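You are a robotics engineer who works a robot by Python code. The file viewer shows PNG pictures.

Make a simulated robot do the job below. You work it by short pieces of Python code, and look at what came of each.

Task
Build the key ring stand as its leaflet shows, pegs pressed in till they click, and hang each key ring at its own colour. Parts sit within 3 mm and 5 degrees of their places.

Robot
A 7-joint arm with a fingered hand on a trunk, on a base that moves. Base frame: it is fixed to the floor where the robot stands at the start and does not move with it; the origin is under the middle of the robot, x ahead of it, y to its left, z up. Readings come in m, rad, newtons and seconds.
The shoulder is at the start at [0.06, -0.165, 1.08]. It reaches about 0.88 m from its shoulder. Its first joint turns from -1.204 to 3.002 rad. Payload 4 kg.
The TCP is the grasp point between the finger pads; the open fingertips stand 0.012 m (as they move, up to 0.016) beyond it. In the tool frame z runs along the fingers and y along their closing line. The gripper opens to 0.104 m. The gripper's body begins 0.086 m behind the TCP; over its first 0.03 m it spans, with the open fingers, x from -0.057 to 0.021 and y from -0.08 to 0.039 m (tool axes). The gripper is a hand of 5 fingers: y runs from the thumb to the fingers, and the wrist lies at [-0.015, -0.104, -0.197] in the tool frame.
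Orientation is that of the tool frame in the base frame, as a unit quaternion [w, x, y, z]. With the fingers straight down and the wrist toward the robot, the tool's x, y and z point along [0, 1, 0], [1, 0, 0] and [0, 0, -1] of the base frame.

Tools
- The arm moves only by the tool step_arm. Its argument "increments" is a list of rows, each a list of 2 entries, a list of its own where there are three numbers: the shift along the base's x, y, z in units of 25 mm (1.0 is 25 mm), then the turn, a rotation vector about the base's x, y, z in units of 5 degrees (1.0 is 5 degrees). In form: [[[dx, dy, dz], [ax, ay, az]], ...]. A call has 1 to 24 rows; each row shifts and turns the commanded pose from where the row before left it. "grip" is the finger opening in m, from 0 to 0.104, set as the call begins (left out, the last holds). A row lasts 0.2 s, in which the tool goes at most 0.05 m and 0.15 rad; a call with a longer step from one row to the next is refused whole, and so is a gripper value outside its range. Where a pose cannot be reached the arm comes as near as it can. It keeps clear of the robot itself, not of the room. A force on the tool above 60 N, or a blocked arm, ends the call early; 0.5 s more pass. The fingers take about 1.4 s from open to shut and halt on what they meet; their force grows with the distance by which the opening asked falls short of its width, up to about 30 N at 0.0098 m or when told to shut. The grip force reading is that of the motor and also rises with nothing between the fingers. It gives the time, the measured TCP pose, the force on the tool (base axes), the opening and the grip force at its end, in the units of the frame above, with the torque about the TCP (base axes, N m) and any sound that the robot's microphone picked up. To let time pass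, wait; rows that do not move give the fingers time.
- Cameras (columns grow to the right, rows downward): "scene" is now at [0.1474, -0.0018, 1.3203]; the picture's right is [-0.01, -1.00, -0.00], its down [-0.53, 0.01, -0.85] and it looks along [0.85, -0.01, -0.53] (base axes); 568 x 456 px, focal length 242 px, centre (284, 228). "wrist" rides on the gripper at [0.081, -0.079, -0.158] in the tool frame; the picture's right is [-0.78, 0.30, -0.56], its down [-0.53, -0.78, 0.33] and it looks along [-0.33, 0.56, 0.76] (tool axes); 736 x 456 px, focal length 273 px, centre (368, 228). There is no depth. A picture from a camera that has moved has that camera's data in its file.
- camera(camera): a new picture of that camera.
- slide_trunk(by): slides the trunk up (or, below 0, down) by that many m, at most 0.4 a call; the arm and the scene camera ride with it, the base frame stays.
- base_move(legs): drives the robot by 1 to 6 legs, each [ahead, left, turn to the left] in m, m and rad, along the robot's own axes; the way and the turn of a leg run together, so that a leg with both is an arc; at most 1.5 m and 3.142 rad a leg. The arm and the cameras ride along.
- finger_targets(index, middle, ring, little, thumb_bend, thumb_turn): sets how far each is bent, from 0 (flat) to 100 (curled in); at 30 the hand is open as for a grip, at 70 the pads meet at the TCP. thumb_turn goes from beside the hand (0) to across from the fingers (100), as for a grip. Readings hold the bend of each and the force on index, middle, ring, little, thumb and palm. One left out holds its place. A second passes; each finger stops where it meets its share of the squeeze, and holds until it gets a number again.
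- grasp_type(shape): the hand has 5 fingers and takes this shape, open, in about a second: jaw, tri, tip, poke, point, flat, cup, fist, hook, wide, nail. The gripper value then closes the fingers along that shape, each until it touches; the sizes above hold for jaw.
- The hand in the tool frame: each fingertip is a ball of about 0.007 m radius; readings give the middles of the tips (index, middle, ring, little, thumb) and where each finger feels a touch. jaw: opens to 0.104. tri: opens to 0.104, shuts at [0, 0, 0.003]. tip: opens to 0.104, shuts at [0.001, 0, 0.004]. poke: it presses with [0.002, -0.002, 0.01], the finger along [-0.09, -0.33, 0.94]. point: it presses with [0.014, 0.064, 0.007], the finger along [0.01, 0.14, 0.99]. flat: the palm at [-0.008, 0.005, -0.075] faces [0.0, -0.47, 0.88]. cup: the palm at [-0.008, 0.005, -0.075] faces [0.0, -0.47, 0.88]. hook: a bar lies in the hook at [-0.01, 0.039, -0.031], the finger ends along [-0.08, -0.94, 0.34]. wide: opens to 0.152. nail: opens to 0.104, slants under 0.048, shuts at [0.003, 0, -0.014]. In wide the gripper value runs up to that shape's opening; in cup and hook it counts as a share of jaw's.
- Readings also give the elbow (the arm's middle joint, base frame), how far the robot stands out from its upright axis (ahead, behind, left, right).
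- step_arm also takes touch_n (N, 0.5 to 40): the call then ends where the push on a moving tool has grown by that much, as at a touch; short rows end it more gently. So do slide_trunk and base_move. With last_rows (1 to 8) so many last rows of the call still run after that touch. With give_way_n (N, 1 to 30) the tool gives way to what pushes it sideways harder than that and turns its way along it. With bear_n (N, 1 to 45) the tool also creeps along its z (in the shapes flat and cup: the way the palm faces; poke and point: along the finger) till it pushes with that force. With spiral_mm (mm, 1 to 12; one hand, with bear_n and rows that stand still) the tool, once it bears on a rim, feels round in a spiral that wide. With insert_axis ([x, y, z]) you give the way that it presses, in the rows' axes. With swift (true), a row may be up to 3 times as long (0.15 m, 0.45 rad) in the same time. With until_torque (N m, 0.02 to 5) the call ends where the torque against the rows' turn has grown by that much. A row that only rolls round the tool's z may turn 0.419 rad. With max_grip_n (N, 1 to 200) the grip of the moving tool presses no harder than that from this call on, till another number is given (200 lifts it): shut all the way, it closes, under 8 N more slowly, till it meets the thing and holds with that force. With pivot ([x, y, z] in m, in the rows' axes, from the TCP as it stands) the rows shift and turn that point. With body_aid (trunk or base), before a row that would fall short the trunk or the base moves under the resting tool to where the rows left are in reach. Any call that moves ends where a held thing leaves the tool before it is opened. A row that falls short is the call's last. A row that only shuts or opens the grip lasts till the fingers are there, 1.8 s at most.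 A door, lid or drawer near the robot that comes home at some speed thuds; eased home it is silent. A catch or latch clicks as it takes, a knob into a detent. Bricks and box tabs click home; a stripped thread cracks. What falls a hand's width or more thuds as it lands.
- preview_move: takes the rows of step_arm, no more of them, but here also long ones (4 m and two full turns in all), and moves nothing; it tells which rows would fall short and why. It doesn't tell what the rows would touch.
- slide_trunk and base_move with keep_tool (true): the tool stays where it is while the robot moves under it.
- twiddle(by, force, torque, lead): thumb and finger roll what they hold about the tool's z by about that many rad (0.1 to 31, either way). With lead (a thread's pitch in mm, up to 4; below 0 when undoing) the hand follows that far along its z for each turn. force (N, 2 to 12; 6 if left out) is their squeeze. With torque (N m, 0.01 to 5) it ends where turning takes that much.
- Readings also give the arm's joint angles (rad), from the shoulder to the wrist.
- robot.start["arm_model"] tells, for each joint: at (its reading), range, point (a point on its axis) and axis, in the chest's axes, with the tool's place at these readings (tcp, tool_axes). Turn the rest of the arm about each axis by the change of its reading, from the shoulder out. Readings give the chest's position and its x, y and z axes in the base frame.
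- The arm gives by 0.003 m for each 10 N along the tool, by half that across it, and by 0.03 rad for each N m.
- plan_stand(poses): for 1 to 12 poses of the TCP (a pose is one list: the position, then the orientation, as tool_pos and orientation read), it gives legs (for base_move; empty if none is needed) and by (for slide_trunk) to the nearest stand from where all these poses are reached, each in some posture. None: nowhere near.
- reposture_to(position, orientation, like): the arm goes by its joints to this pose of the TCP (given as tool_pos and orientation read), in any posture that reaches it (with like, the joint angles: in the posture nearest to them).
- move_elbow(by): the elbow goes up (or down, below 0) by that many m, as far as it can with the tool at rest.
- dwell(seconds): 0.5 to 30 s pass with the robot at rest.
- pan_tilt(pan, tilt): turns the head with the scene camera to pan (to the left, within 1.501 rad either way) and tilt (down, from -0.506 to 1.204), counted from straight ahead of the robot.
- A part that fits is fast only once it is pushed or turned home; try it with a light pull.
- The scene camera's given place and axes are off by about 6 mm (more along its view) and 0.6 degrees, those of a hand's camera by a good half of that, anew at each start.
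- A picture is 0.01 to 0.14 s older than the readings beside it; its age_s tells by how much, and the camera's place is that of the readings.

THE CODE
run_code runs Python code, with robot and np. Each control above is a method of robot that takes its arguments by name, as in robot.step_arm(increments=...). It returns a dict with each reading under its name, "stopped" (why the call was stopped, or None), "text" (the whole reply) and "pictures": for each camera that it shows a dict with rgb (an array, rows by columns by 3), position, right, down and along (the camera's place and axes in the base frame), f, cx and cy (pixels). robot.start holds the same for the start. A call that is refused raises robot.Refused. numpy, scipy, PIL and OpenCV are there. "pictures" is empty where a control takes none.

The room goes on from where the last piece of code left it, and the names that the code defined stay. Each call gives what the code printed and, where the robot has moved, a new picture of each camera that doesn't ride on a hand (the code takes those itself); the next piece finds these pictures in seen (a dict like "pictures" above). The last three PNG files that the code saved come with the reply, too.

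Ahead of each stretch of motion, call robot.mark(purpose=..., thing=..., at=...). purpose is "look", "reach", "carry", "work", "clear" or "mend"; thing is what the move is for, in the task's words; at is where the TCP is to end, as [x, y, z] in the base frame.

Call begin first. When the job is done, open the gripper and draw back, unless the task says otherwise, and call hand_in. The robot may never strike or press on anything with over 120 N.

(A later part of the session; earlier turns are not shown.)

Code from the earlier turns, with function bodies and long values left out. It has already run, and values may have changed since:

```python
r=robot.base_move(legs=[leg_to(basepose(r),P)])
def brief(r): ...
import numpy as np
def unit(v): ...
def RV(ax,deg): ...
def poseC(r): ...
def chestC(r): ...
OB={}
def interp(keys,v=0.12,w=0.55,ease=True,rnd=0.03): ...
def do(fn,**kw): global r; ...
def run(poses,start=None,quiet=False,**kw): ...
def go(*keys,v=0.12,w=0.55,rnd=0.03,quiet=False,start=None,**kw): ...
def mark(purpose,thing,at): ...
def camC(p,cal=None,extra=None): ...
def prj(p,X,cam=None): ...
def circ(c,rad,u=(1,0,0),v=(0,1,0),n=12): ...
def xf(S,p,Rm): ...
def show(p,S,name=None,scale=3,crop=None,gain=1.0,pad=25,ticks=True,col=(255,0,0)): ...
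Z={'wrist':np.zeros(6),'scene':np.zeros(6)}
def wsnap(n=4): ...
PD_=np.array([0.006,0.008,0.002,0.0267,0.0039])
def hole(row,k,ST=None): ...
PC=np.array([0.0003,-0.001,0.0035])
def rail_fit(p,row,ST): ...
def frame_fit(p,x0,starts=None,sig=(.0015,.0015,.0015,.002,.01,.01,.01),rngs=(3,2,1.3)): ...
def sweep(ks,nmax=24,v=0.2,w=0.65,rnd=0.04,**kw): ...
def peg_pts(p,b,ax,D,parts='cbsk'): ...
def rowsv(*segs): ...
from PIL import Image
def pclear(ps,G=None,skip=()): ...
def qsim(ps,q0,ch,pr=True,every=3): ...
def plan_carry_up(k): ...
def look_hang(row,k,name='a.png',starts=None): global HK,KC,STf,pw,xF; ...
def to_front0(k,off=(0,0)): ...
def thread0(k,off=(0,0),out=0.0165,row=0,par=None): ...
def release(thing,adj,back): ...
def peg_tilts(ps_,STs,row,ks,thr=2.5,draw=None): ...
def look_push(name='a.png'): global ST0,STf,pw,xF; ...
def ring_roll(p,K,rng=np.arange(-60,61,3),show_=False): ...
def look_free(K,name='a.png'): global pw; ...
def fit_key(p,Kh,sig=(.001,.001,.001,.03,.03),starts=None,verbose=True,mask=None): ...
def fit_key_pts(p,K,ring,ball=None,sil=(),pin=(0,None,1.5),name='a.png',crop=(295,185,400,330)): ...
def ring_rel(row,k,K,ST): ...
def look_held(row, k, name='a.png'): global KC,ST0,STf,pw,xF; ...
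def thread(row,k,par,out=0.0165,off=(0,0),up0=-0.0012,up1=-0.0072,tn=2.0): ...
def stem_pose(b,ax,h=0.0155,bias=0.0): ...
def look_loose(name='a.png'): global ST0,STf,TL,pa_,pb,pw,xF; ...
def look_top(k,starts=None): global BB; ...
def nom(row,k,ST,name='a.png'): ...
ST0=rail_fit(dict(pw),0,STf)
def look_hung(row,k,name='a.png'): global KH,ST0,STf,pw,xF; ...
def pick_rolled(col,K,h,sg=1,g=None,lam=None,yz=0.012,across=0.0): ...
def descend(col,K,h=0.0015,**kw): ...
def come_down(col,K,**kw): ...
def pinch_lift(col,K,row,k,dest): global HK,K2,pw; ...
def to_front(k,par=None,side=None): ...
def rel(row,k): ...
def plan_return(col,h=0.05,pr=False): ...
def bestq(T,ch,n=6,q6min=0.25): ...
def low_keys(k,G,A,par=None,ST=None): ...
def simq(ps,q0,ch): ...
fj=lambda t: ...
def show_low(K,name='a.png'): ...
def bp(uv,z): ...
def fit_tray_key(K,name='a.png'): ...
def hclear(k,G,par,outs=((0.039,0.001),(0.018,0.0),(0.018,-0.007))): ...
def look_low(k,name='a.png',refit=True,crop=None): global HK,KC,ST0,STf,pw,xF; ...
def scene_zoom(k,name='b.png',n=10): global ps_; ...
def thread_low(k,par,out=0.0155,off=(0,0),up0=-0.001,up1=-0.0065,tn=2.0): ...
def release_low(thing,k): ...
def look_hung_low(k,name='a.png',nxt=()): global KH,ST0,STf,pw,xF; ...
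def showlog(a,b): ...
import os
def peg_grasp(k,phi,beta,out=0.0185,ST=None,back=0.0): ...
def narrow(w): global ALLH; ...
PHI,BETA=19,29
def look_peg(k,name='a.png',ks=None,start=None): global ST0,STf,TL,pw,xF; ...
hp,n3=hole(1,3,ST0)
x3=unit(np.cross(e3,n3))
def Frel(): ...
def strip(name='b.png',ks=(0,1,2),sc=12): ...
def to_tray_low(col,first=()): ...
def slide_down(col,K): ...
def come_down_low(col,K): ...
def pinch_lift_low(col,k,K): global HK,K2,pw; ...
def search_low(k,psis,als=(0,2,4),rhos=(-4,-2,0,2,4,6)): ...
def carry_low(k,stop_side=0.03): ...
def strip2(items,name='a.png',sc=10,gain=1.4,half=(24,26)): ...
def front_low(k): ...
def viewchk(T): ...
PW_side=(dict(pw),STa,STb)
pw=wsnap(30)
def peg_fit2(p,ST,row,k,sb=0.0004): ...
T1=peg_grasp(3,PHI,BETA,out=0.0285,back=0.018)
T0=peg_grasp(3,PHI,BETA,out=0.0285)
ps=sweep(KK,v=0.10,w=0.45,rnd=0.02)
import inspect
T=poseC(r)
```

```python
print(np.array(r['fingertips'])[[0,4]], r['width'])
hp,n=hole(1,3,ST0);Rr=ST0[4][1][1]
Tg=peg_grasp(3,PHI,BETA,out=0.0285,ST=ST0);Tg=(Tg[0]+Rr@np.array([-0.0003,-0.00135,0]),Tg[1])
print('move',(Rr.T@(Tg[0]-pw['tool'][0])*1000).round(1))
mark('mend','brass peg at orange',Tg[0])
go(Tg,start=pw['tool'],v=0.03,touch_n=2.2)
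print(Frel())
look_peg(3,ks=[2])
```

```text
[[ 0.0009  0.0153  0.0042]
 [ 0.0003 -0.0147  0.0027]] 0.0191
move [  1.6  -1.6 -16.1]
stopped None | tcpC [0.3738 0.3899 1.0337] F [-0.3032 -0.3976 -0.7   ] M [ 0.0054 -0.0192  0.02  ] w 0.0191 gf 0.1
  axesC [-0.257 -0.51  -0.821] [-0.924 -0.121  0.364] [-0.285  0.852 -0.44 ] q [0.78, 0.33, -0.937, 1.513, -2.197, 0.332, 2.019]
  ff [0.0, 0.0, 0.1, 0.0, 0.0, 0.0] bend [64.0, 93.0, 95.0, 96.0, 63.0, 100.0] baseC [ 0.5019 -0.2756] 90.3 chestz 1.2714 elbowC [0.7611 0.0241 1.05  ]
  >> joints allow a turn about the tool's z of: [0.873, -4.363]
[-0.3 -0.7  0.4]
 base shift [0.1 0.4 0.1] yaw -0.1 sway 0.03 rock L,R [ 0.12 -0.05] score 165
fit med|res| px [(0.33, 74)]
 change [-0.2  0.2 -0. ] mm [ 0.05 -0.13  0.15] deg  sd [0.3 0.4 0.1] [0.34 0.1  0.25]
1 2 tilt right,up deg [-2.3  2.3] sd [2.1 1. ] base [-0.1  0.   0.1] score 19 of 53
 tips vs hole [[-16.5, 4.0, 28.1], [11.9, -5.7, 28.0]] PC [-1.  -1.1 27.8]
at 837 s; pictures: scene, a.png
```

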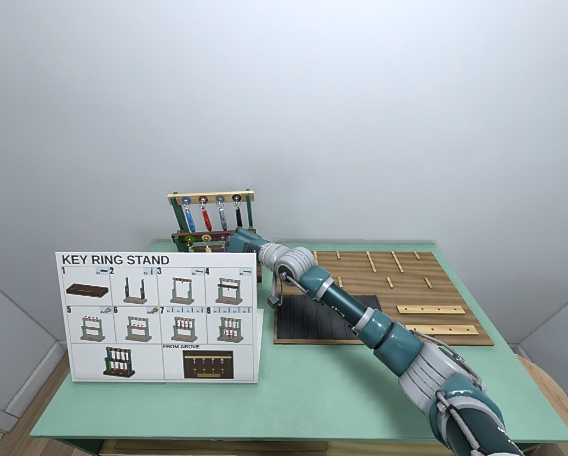

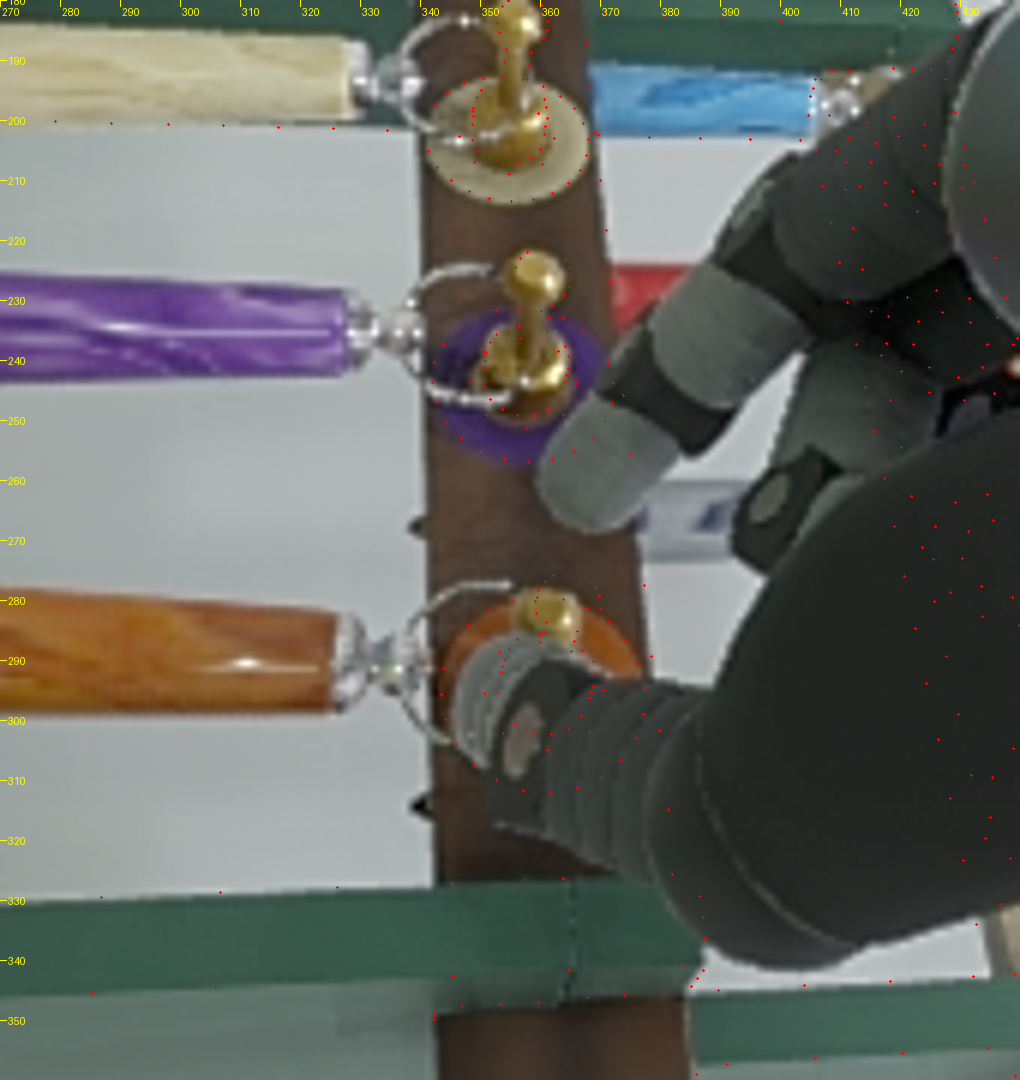

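```python
mark('mend','brass peg at orange',poseC(r)[0])
do(robot.step_arm,increments=[[[0,0,0],[0,0,0]]]*4,grip=0.0,max_grip_n=2)
brief(r);print(Frel(),np.array(r['fingertips'])[[0,4]]);print(r['text'][-400:])
look_peg(3,ks=[2])
```

```text
Traceback (most recent call last):
  File "code433", line 2, in <module>
    do(robot.step_arm,increments=[[[0,0,0],[0,0,0]]]*4,grip=0.0,max_grip_n=2)
    ~~^^^^^^^^^^^^^^^^^^^^^^^^^^^^^^^^^^^^^^^^^^^^^^^^^^^^^^^^^^^^^^^^^^^^^^^
TypeError: attribute name must be string, not 'function'
at 837 s; pictures: none, as the robot has not moved
```

```python
do('step_arm',increments=[[[0,0,0],[0,0,0]]]*4,grip=0.0,max_grip_n=2)
brief(r);print(Frel(),np.array(r['fingertips'])[[0,4]]);print(r['text'][-300:])
look_peg(3,ks=[2])
```

```text
stopped None | tcpC [0.3738 0.3895 1.0339] F [ 0.6699 -1.2654  0.6   ] M [-0.0069 -0.0123  0.    ] w 0.0049 gf 1.5
  axesC [-0.257 -0.51  -0.821] [-0.924 -0.121  0.364] [-0.285  0.852 -0.44 ] q [0.78, 0.33, -0.937, 1.515, -2.197, 0.332, 2.019]
  ff [1.5, 0.0, 0.0, 0.0, 1.7, 0.0] bend [69.0, 95.0, 97.0, 98.0, 66.0, 100.0] baseC [ 0.5018 -0.2756] 90.3 chestz 1.2714 elbowC [0.7586 0.0218 1.048 ]
  >> mean force: [-0.04, -0.14, 0.3] | touch: [[0.0016, 0.0011, 0.0049], -, -, -, [0.0004, -0.0067, 0.0049]] | joints allow a turn about the tool's z of: [0.873, -4.363]
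[-0.   0.3  0.1] [[ 0.0011  0.0071  0.0034]
 [-0.0005 -0.0132  0.003 ]]
873, -4.363]
trunk travel left (down, up): [-0.768, 0.142]
robot x, y, heading: [0.7024, -0.7411, 1.3]
stands out: [0.685, 0.24, 0.24, 0.34]
chest position: [0.7063, -0.7393, 1.2714]
chest axes: [[0.2671, 0.9637, -0.0027], [-0.9637, 0.2671, 0.0015], [0.0021, 0.0022, 1.0]]
head pan, tilt: [0.0, 0.66]
 base shift [ 0.  -0.1  0.6] yaw -0.08 sway 0.08 rock L,R [ 0.07 -0.18] score 166
fit med|res| px [(0.35, 75)]
 change [-0.2  0.1 -0.1] mm [0.04 0.13 0.  ] deg  sd [0.3 0.4 0.2] [0.34 0.12 0.24]
1 2 tilt right,up deg [ 1.5 -1.4] sd [1.3 0.8] base [ 0. -0. -0.] score 23 of 53
 tips vs hole [[-8.7, 1.4, 28.0], [10.8, -4.4, 26.7]] PC [-0.9 -0.9 27.2]
at 839 s; pictures: scene, a.png
```

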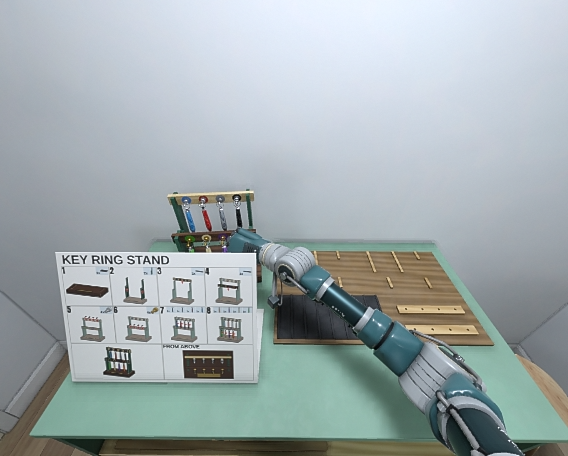

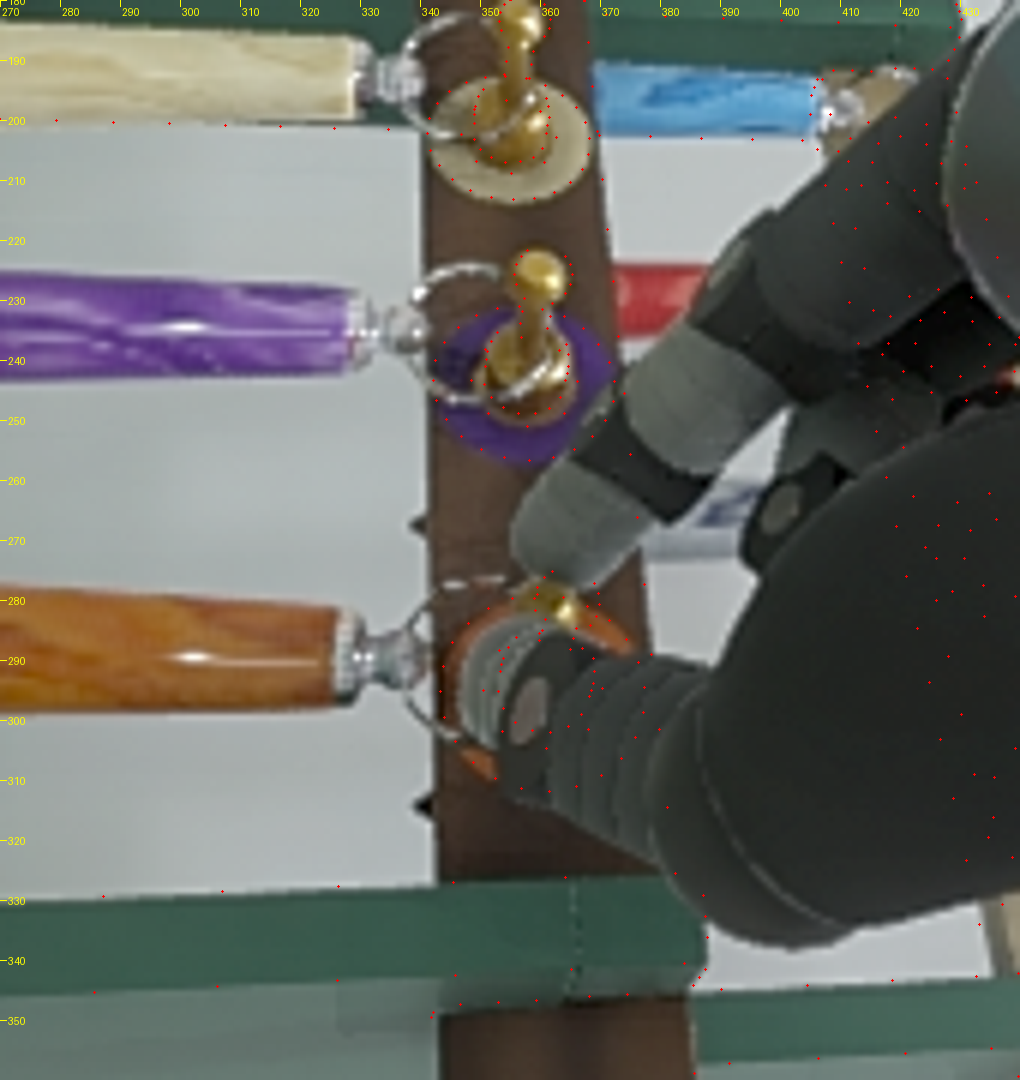

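```python
hp,n=hole(1,3,ST0);Rr=ST0[4][1][1]
dv=Rr@np.array([-0.0012,0.0018,0])
mark('mend','brass peg at orange',poseC(r)[0]+dv)
do('step_arm',increments=rowsv((dv,3))+[[[0,0,0],[0,0,0]]]*3,touch_n=2.5)
brief(r);print(Frel(),np.array(r['fingertips'])[[0,4]])
look_peg(3,ks=[2])
```

```text
stopped None | tcpC [0.3741 0.3899 1.037 ] F [ 0.5356 -0.0563 -0.1   ] M [-0.0138 -0.0247 -0.03  ] w 0.0049 gf 2.0
  axesC [-0.257 -0.51  -0.821] [-0.924 -0.121  0.364] [-0.285  0.852 -0.44 ] q [0.778, 0.326, -0.93, 1.52, -2.206, 0.34, 2.025]
  ff [1.2, 0.0, 0.0, 0.1, 1.6, 0.1] bend [70.0, 95.0, 97.0, 98.0, 66.0, 100.0] baseC [ 0.5019 -0.2756] 90.3 chestz 1.2714 elbowC [0.7594 0.0227 1.048 ]
  >> mean force: [0.39, -0.45, -0.1] | touch: [[0.0004, 0.0013, 0.0062], -, -, -, [0.0, -0.0069, 0.0057]] | joints allow a turn about the tool's z of: [0.873, -4.363]
[ 0.5 -0.1  0.4] [[ 0.0011  0.0071  0.0034]
 [-0.0005 -0.0132  0.003 ]]
 base shift [0.3 0.1 1.6] yaw -0.08 sway 0.0 rock L,R [ 0.09 -0.05] score 173
fit med|res| px [(0.33, 75)]
 change [-0.3 -0.   0.1] mm [ 0.04 -0.04  0.14] deg  sd [0.3 0.4 0.1] [0.34 0.1  0.25]
1 2 tilt right,up deg [ 0.5 -0.5] sd [1.2 0.8] base [-0.  -0.   0.1] score 26 of 53
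 tips vs hole [[-9.0, 3.6, 29.0], [10.5, -2.2, 27.8]] PC [-1.2  1.3 28.2]
at 840 s; pictures: scene, a.png
```

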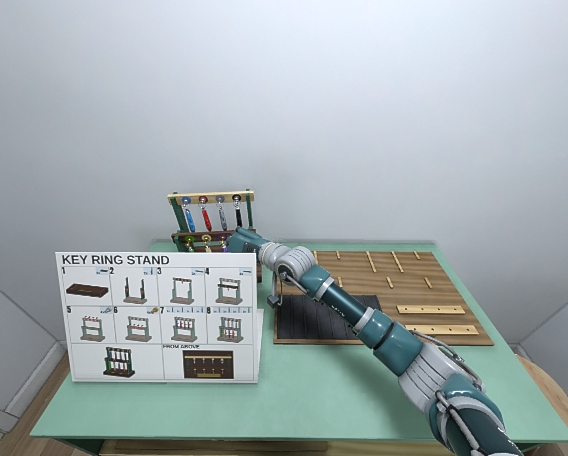

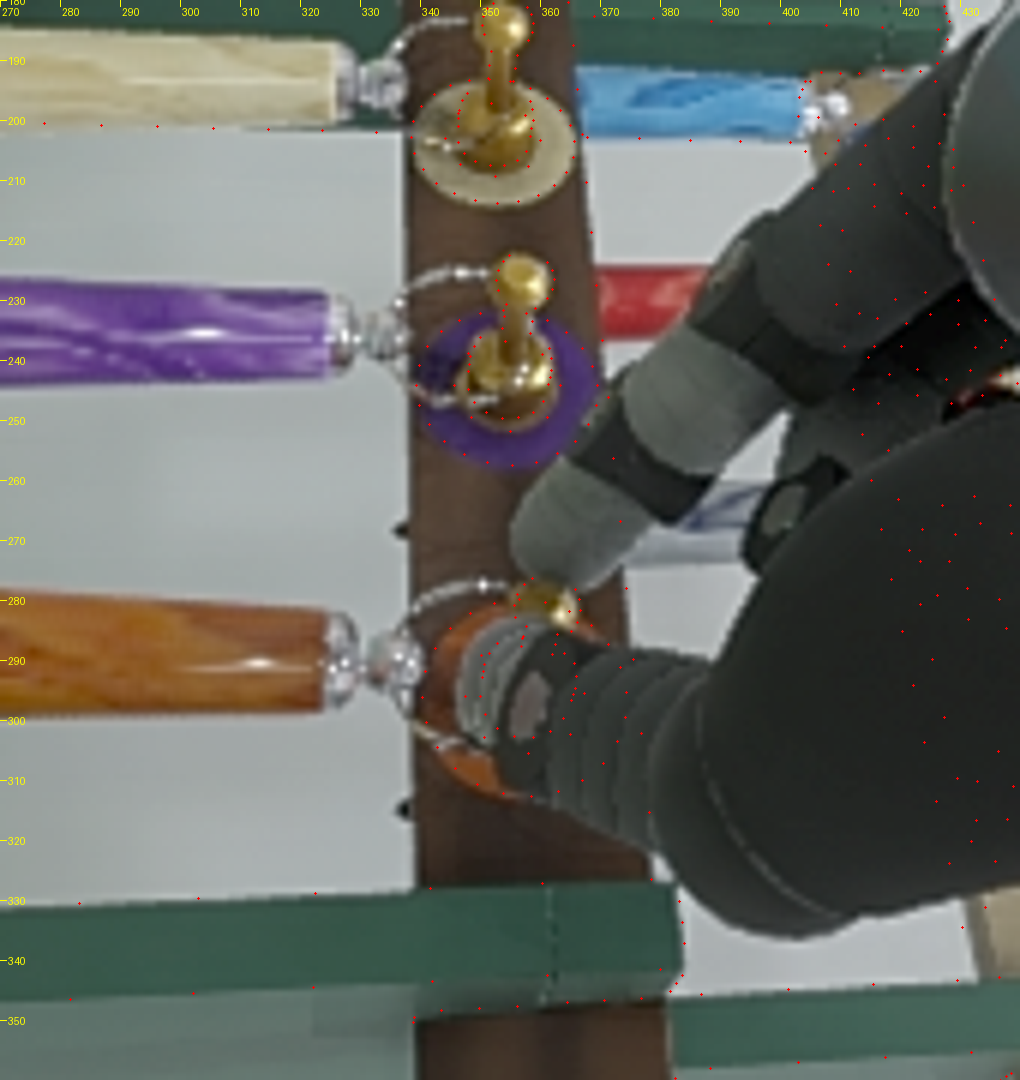

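```python
print(PD_)
def knob_from_touch():
    t=r['touch'] if 'touch' in r else None
    return t
print(knob_from_touch())
hp,n=hole(1,3,ST0);Rr=ST0[4][1][1]
for kc in ([0.0001,-0.0027,0.0075],[0.0002,-0.0028,0.006]):
    print((Rr.T@(pw['tool'][0]+pw['tool'][1]@np.array(kc)-hp)*1000).round(1))
# discs: residual offsets and knob overlay
pw=wsnap(10)
S2=[]
for j in (2,3):
    h_,n_=hole(1,j,ST0);S2+=[peg_pts(pw,h_,n_,PD_),xf(circ([0,0,0],0.0135,n=48),h_,Rr)]
show(pw,np.concatenate(S2),'a.png',scale=11,crop=(325,212,395,318),gain=1.4)
```

```text
[0.006  0.008  0.002  0.0267 0.0039]
[[0.0004, 0.0013, 0.0062], None, None, None, [0.0, -0.0069, 0.0057]]
[-0.4 -0.9 24.5]
[-0.  -0.3 25.9]
at 840 s; pictures: a.png
```

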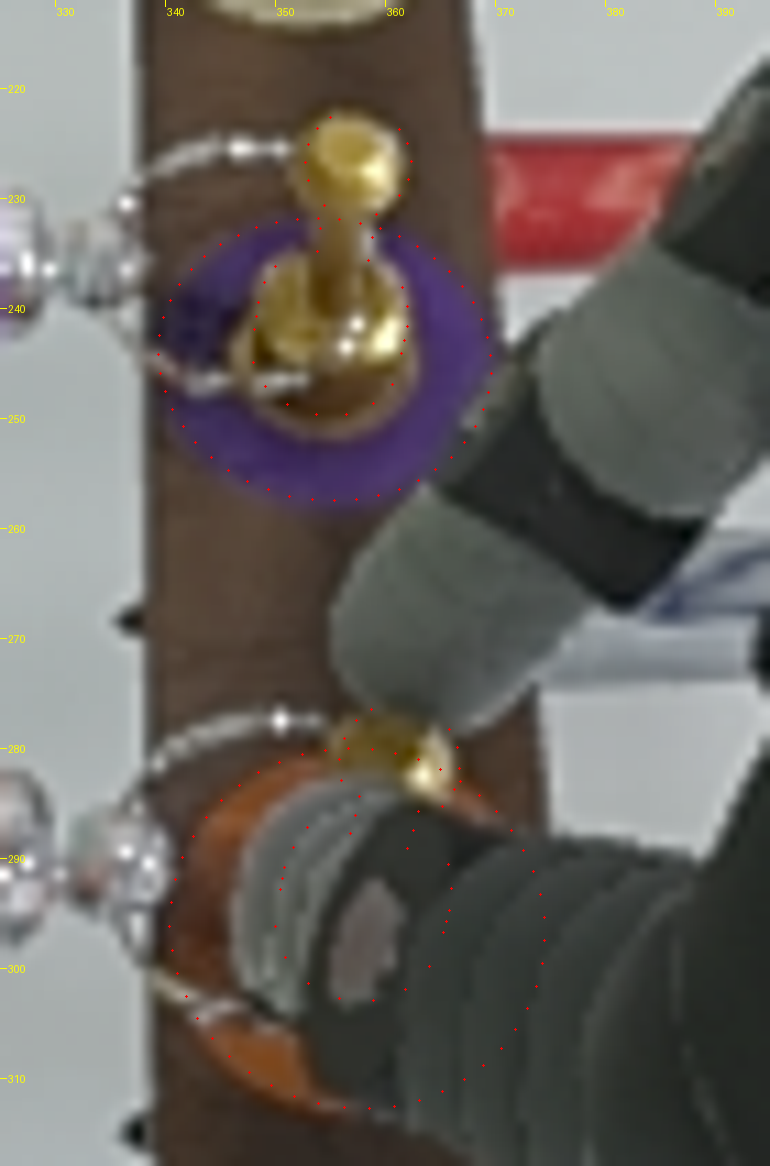

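```python
Tn=poseC(r)
Tb=(Tn[0]+n*0.018,Tn[1])
Tv=(np.array([0.3458,0.4042,1.1417]),T[1])
ps2=[(Tn[0],Tn[1])]*3+[(Tn[0]+n*d_,Tn[1]) for d_ in (0.002,0.006,0.012,0.017)]+ps[::-1][1:]+[Tv]
print(pclear(ps2,skip=('bp3','key13')))
print([p_[0].round(4).tolist() for p_ in ps2[5:9]])
q_=simq(ps2,np.array(r['joint angles']),chestC(r))
```

```text
[(0.013, 'PR0', 47, 0), (0.013, 'PR0', 47, 1), (0.013, 'PR0', 47, 2), (0.015, 'PR0', 47, 3), (0.018, 'PR0', 47, 4), (0.018, 'leaflet', 2, 5), (0.016, 'leaflet', 2, 6), (0.016, 'leaflet', 2, 7), (0.018, 'leaflet', 3, 8), (0.018, 'leaflet', 3, 9), (0.017, 'leaflet', 3, 10), (0.019, 'leaflet', 3, 11), (0.026, 'leaflet', 3, 12), (0.035, 'leaflet', 2, 13), (0.028, 'sp3', 47, 14), (0.027, 'sp3', 47, 15)]
[[0.3752, 0.3779, 1.037], [0.3756, 0.373, 1.037], [0.376, 0.3713, 1.0392], [0.3766, 0.3698, 1.0499]]
   q end [ 1.11  0.36 -1.09  1.4  -1.3   0.42  1.08] elbow [0.77 0.08 1.14] ikerr 0.0002 min clr 0.041 min q6 0.21 margin 0.59 min elbow z 1.04
at 840 s; pictures: none, as the robot has not moved
```

```python
mark('clear','brass peg at orange',Tv[0])
run(ps2,grip=0.018,max_grip_n=3.5)
print(r['stopped'],Frel())
pw=wsnap(10);q=dict(pw)
xF,STf=frame_fit(q,np.r_[0,-0.001,0.0005,-0.004,0,0,0],[np.r_[dx,dy,dz,0,0,0,0] for dx,dy,dz in ((0,0,0),(0.002,0,0),(-.002,0,0),(0,.002,0),(0,-.002,0),(0,0,.002),(0,0,-.002))])
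STl=rail_fit(q,1,STf);STt=rail_fit(q,0,STf)
for k in (3,2,1,0): _=peg_fit2(pw,STl,1,k)
strip2([(1,3,STl),(1,2,STl),(1,1,STl),(0,3,STt)],'a.png')
Image.fromarray(np.clip(pw['rgb'].astype(float)*1.2,0,255).astype(np.uint8)).resize((1472,912),Image.BICUBIC).save('b.png')
```

```text
stopped None | tcpC [0.3436 0.4056 1.14  ] F [-0.7153 -0.4103  0.    ] M [ 0.0027 -0.0096 -0.01  ] w 0.0172 gf 0.1
  axesC [ 0.01  -0.264 -0.964] [-0.867 -0.482  0.123] [-0.498  0.835 -0.234] q [1.103, 0.349, -1.084, 1.398, -1.316, 0.431, 1.073]
  ff [0.0, 0.1, 0.0, 0.1, 0.0, 0.0] bend [63.0, 93.0, 95.0, 96.0, 64.0, 100.0] baseC [ 0.5018 -0.2756] 90.3 chestz 1.2717 elbowC [0.7672 0.0801 1.1365]
  >> joints allow a turn about the tool's z of: [1.571, -3.84]
None [-0.7  0.   0.3]
 base shift [-0.9  0.4  0.2] yaw 0.01 sway 0.22 rock L,R [-0.06 -0.2 ] score 235
fit med|res| px [(0.4, 151)]
 change [-0.5  0.7 -0. ] mm [0.54 0.03 0.31] deg  sd [0.2 0.2 0.1] [0.29 0.08 0.13]
fit med|res| px [(0.28, 105)]
 change [-0.4  0.4  0.4] mm [0.09 0.12 0.16] deg  sd [0.4 0.5 0.2] [0.33 0.1  0.22]
1 3 tilt [-0.3 -1.8] sd [0.9 0.6] base [-0.1  0.2  0.1] knob off mm [-0.3 -0.7] score 17 | pitches of starts [-1.7, -4.3, -5.3, -1.6, -1.8]
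1 2 tilt [-0.6 -3.2] sd [1.4 0.7] base [-0.   0.2 -0.1] knob off mm [-0.3 -1.2] score 21 | pitches of starts [-3.1, -3.4, -3.2, -2.8, -3.2]
1 1 tilt [-0.6 -2.6] sd [1.9 0.8] base [-0.1  0.1  0.1] knob off mm [-0.3 -1.2] score 19 | pitches of starts [-2.9, -2.8, -2.8, -2.6, -2.8]
1 0 tilt [-1.9 -4.4] sd [2.4 1. ] base [-0.   0.3 -0. ] knob off mm [-0.9 -1.8] score 21 | pitches of starts [-4.1, -3.5, -4.1, -4.0, -4.4]
at 845 s; pictures: scene, a.png, b.png
```

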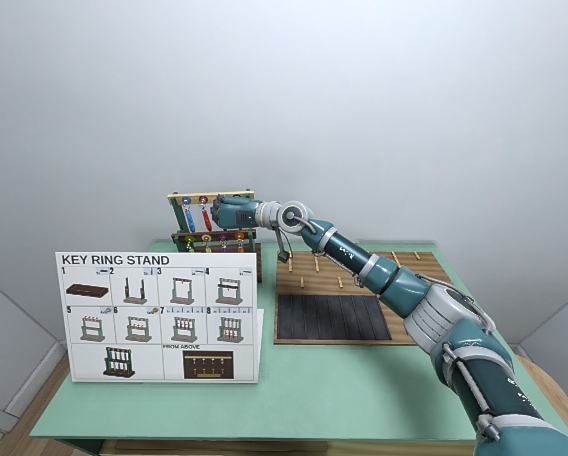

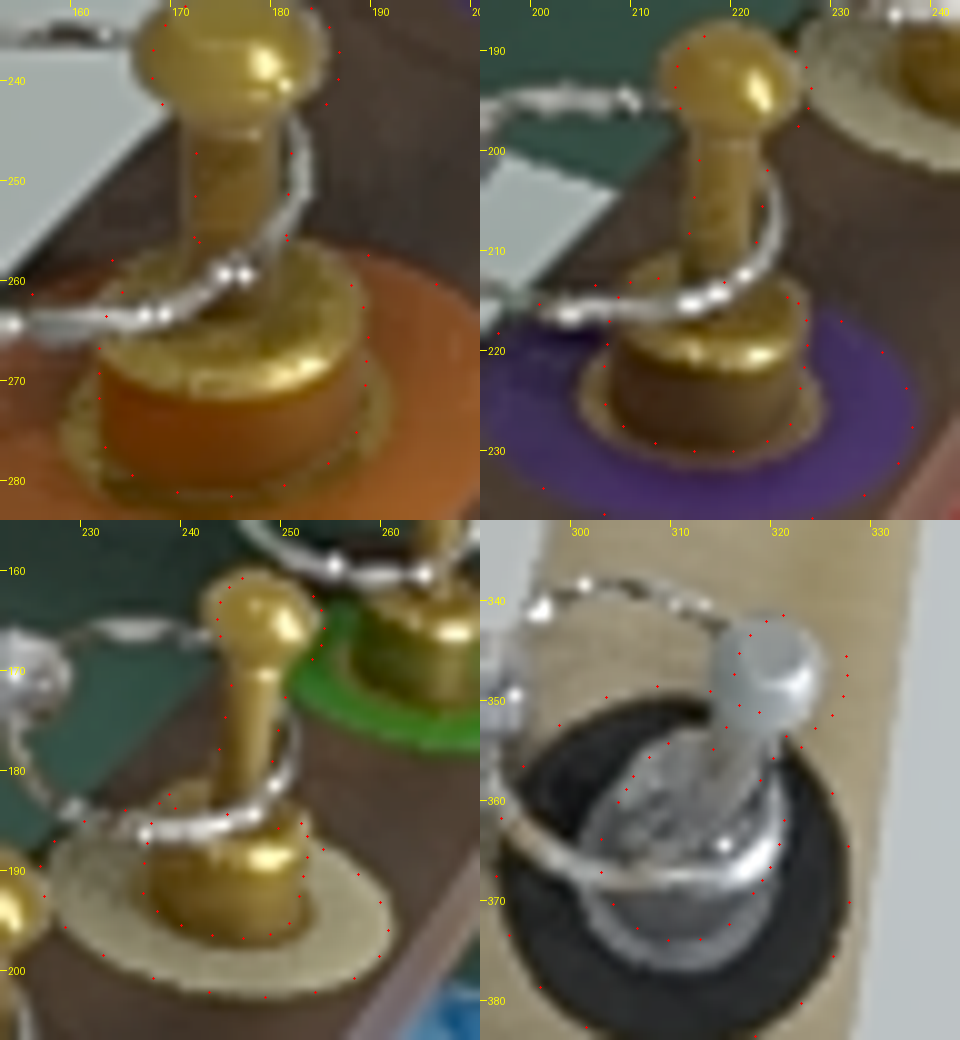

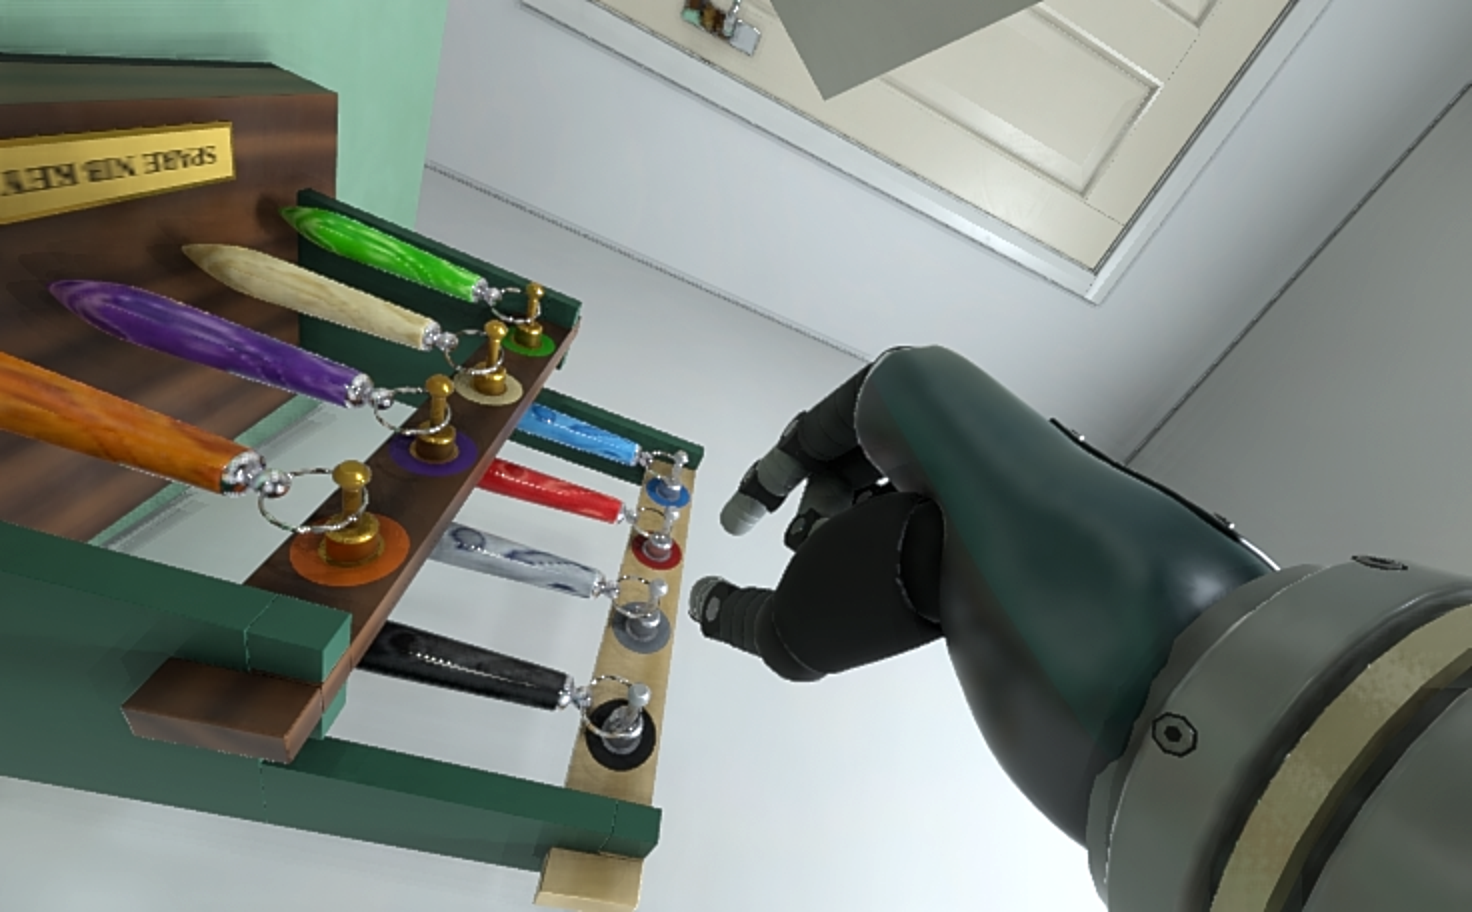

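```python
PW_side2=pw=wsnap(24);q=dict(pw)
xF,STf=frame_fit(q,np.r_[0,-0.001,0.0005,-0.004,0,0,0],[np.r_[dx,dy,dz,0,0,0,0] for dx,dy,dz in ((0,0,0),(0.002,0,0),(-.002,0,0),(0,.002,0),(0,-.002,0),(0,0,.002),(0,0,-.002))])
STl=rail_fit(q,1,STf);STt=rail_fit(q,0,STf)
res={}
for row,ST in ((1,STl),(0,STt)):
    for k in (3,2,1,0): res[row,k]=peg_fit2(pw,ST,row,k)
ims=[]
for key in [(1,3),(1,2),(1,1),(1,0),(0,3),(0,2),(0,1),(0,0)]:
    P_,c=res[key];h=30 if key in[(1,3)] else 20
    show(pw,P_,'t.png',scale=360//(2*h),crop=(int(c[0]-h),int(c[1]-h-2),int(c[0]+h),int(c[1]+h-2)),gain=1.3);ims.append(Image.open('t.png').copy())
W_=Image.new('RGB',(360*4,360*2))
for i,im_ in enumerate(ims): W_.paste(im_,((i%4)*360,(i//4)*360))
W_.save('a.png');os.remove('t.png')
```

```text
base shift [-0.9  0.3  0.2] yaw 0.01 sway 0.21 rock L,R [-0.03 -0.19] score 234
fit med|res| px [(0.42, 152)]
 change [-0.5  0.8 -0.1] mm [0.55 0.03 0.33] deg  sd [0.2 0.2 0.1] [0.29 0.08 0.13]
fit med|res| px [(0.28, 105)]
 change [-0.4  0.4  0.4] mm [0.09 0.13 0.17] deg  sd [0.4 0.5 0.2] [0.33 0.1  0.22]
1 3 tilt [-0.4 -1.8] sd [0.9 0.6] base [-0.1  0.2  0.1] knob off mm [-0.3 -0.7] score 17 | pitches of starts [-1.8, -4.3, -5.3, -1.7, -1.8]
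1 2 tilt [-0.6 -3.2] sd [1.4 0.7] base [ 0.   0.2 -0.1] knob off mm [-0.3 -1.3] score 21 | pitches of starts [-3.2, -3.4, -3.2, -3.0, -3.2]
1 1 tilt [-0.5 -2.6] sd [1.9 0.8] base [-0.1  0.   0.1] knob off mm [-0.3 -1.2] score 19 | pitches of starts [-2.8, -2.8, -2.8, -2.6, -2.9]
1 0 tilt [-2.  -4.4] sd [2.4 1. ] base [-0.1  0.3 -0. ] knob off mm [-1.  -1.8] score 21 | pitches of starts [-4.1, -3.5, -4.1, -4.1, -4.4]
0 3 tilt [ 0.9 -3.6] sd [1.  0.7] base [ 0.  -0.1 -0. ] knob off mm [ 0.4 -1.8] score 17 | pitches of starts [-3.6, -3.8, -3.7, -3.6, -3.5]
0 2 tilt [ 0.6 -3.5] sd [1.2 0.7] base [-0.1  0.   0.1] knob off mm [ 0.2 -1.6] score 23 | pitches of starts [-3.3, -3.5, -3.3, -3.2, -3.2]
0 1 tilt [ 0.7 -3.1] sd [1.9 1. ] base [ 0.1  0.1 -0.1] knob off mm [ 0.4 -1.3] score 22 | pitches of starts [-3.1, -3.5, -3.8, -3.0, -3.3]
0 0 tilt [ 3.  -3.7] sd [1.9 0.9] base [ 0. -0. -0.] knob off mm [ 1.4 -1.8] score 21 | pitches of starts [-3.6, -3.7, -3.6, -3.5, -3.5]
at 845 s; pictures: a.png
```

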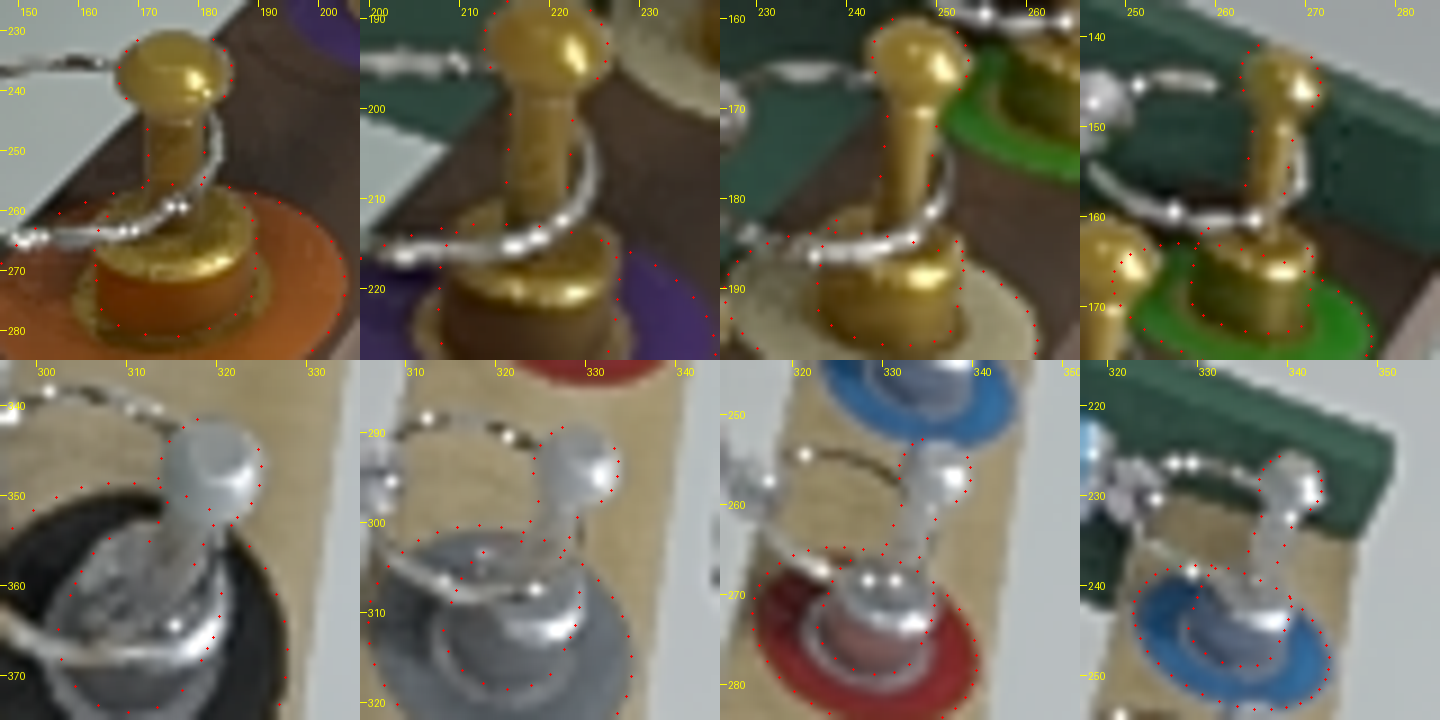

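```python
c_=[]
for k_,v_ in list(globals().items()):
    if isinstance(v_,dict) and 'rgb' in v_ and 'tool' in v_:
        cam=camC(v_,Z);c_.append((k_,v_.get('t'),cam[0].round(3),[round(float(np.linalg.norm(cam[0]-hole(rw,0,STt if rw==0 else STl)[0])),3) for rw in (0,1)]))
    elif isinstance(v_,(list,tuple)) and len(v_) and isinstance(v_[0],dict) and 'rgb' in v_[0]:
        c_.append((k_,'list',len(v_),[camC(p_,Z)[0].round(3).tolist() if 'tool' in p_ else None for p_ in v_][:6]))
    elif isinstance(v_,dict) and len(v_) and all(isinstance(x_,dict) and 'rgb' in x_ for x_ in v_.values()):
        c_.append((k_,'dict',list(v_.keys())))
for x_ in c_: print(x_)
print(hole(0,0,STt),hole(1,0,STl),pw.keys())
```

```text
Traceback (most recent call last):
  File "code440", line 6, in <module>
    c_.append((k_,'list',len(v_),[camC(p_,Z)[0].round(3).tolist() if 'tool' in p_ else None for p_ in v_][:6]))
                                                                     ^^^^^^^^^^^^
TypeError: argument of type 'function' is not iterable
at 845 s; pictures: none, as the robot has not moved
```

```python
c_=[]
isp=lambda v:isinstance(v,dict) and 'rgb' in v and 'tool' in v
for k_,v_ in list(globals().items()):
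    if isp(v_): c_.append((k_,camC(v_,Z)[0].round(3).tolist()))
    elif isinstance(v_,(list,tuple)) and any(isp(x_) for x_ in v_): c_.append((k_,'list',[camC(p_,Z)[0].round(3).tolist() for p_ in v_ if isp(p_)][:4]))
    elif isinstance(v_,dict) and any(isp(x_) for x_ in v_.values()): c_.append((k_,'dict',list(v_.keys())))
for x_ in c_: print(x_)
print(hole(0,0,STt),hole(1,0,STl),pw.keys())
```

```text
('pw', [0.491, 0.288, 1.09])
('v', [0.313, 0.351, 1.278])
('q', [0.491, 0.288, 1.09])
('pw5', [0.892, 0.34, 1.19])
('pics', 'list', [[1.0, 0.407, 1.109], [0.892, 0.34, 1.19]])
('pw6', [1.0, 0.407, 1.109])
('pw7', [1.001, 0.404, 1.085])
('pw8', [0.321, 0.374, 1.284])
('pw9', [0.881, 0.406, 1.287])
('pw10', [0.407, 0.391, 1.338])
('pw11', [0.123, 0.395, 1.338])
('m11', [0.123, 0.395, 1.338])
('pw12', [0.102, 0.386, 1.312])
('m12', [0.102, 0.386, 1.312])
('p1', [0.476, 0.396, 1.237])
('pw13', [0.117, 0.39, 1.341])
('pw14', [0.421, 0.394, 1.231])
('pw15', [0.722, 0.409, 1.113])
('pw_a', [0.32, 0.398, 1.329])
('pw16', [0.306, 0.408, 1.309])
('m16', [0.306, 0.408, 1.309])
('m10', [0.407, 0.391, 1.338])
('pA', [0.733, 0.085, 0.953])
('pw17', [0.335, 0.403, 1.341])
('pw18', [0.519, 0.265, 1.19])
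('pw19', [0.521, 0.277, 1.09])
('pw20', [0.52, 0.277, 1.068])
('pw21', [0.389, 0.324, 1.247])
('pw13b', [0.117, 0.39, 1.341])
('it18', 'list', [[0.519, 0.265, 1.19]])
('pw22', [0.386, 0.321, 1.211])
('pw23', [0.753, 0.278, 1.148])
('pw24', [0.77, 0.281, 1.089])
('pw25', [0.756, 0.173, 1.154])
('pw26', [0.778, 0.078, 1.089])
('pw27', [0.459, 0.296, 1.282])
('pwm', [0.871, 0.088, 1.027])
('pw28', [0.871, 0.088, 1.027])
('pwa', [0.873, 0.087, 0.996])
('pwb', [0.874, 0.086, 0.998])
('p8', [0.361, 0.39, 1.288])
('pTop', [0.873, 0.174, 1.08])
('pa0', [0.921, 0.01, 0.936])
('pa1', [0.921, 0.01, 0.936])
('pB', [0.733, 0.086, 0.953])
('pR2', [0.429, 0.383, 1.234])
('pR3', [0.476, 0.396, 1.237])
('pP', [0.736, 0.086, 0.94])
('p0', [0.732, 0.087, 0.946])
('pC', [0.733, 0.086, 0.953])
('pH0', [0.163, 0.364, 1.28])
('pL', [0.313, 0.351, 1.278])
('PP', 'list', [[0.163, 0.364, 1.28], [0.149, 0.372, 1.239], [0.153, 0.37, 1.265], [0.313, 0.351, 1.278]])
('PW_or1', 'list', [[0.482, 0.226, 0.953]])
('PW_or2', 'list', [[0.476, 0.231, 0.942]])
('PW_side', 'list', [[0.491, 0.287, 1.093]])
('PW_side2', [0.491, 0.288, 1.09])
('v_', 'list', [[0.519, 0.265, 1.19]])
(array([0.2219, 0.468 , 1.1303]), array([ 0.0919, -0.9958, -0.0037])) (array([0.227 , 0.4085, 1.0338]), array([ 0.0959, -0.9953, -0.0115])) dict_keys(['position', 'right', 'down', 'along', 'f', 'cx', 'cy', 'age_s', 'rgb', 'tool_read', 'tool', 'tips', 'mask', '_f'])
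at 845 s; pictures: none, as the robot has not moved
```

```python
p0_=[x_ for x_ in PW_side if isp(x_)][0];q=dict(p0_)
xF0,STf0=frame_fit(q,np.r_[0,-0.001,0.0005,-0.004,0,0,0],[np.r_[dx,dy,dz,0,0,0,0] for dx,dy,dz in ((0,0,0),(0.002,0,0),(-.002,0,0),(0,.002,0),(0,-.002,0),(0,0,.002),(0,0,-.002))])
STl0=rail_fit(q,1,STf0);STt0=rail_fit(q,0,STf0)
for row,ST in ((1,STl0),(0,STt0)):
    for k in (3,2,1,0): _=peg_fit2(p0_,ST,row,k)
ims=[]
for p_,ST in ((p0_,STt0),(PW_side2,STt)):
    for k in (1,0):
        hp,n=hole(0,k,ST);Rr=ST[3][1][1];c=prj(p_,hp+n*0.013)[0];ax=unit(Rr@np.array([0,-0.058,1]))
        show(p_,np.r_[peg_pts(p_,hp,ax,PD_),xf(circ([0,0,0],0.0135,n=36),hp,Rr)],'t.png',scale=13,crop=(int(c[0]-20),int(c[1]-18),int(c[0]+20),int(c[1]+22)),gain=1.3);ims.append(Image.open('t.png').copy())
W_=Image.new('RGB',(520*2,520*2))
for i,im_ in enumerate(ims): W_.paste(im_,((i%2)*520,(i//2)*520))
W_.save('a.png');os.remove('t.png')
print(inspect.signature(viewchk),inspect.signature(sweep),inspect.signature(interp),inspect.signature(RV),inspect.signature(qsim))
```

```text
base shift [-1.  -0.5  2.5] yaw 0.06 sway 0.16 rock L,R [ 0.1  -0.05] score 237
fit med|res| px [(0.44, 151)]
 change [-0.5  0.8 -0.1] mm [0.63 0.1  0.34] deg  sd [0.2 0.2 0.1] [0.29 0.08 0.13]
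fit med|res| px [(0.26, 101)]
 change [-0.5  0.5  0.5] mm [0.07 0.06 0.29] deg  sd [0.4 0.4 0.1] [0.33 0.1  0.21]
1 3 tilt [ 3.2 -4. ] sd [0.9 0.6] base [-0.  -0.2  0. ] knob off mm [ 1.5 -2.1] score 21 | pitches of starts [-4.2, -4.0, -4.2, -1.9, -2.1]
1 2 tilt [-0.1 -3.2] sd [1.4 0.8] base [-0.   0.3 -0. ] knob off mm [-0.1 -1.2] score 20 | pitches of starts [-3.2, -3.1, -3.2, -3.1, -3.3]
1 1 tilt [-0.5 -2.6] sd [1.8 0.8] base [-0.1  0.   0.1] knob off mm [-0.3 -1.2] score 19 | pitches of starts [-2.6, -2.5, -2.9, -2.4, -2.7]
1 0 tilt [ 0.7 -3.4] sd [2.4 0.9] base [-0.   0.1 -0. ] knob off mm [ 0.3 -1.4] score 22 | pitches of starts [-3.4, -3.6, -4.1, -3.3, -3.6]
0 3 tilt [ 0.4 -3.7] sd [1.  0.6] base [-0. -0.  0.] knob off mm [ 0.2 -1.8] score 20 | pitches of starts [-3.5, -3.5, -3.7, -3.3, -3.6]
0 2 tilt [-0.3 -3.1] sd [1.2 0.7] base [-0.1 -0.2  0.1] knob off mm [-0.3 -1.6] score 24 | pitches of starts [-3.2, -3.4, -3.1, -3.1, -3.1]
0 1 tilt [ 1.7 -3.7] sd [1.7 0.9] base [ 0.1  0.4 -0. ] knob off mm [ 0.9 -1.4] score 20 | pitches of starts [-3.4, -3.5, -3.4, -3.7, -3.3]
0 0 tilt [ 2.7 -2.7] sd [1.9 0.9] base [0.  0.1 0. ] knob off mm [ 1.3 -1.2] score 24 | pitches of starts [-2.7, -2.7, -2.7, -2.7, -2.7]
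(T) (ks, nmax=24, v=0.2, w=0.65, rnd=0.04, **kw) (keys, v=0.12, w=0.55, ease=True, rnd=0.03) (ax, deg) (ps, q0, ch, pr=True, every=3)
at 845 s; pictures: a.png
```

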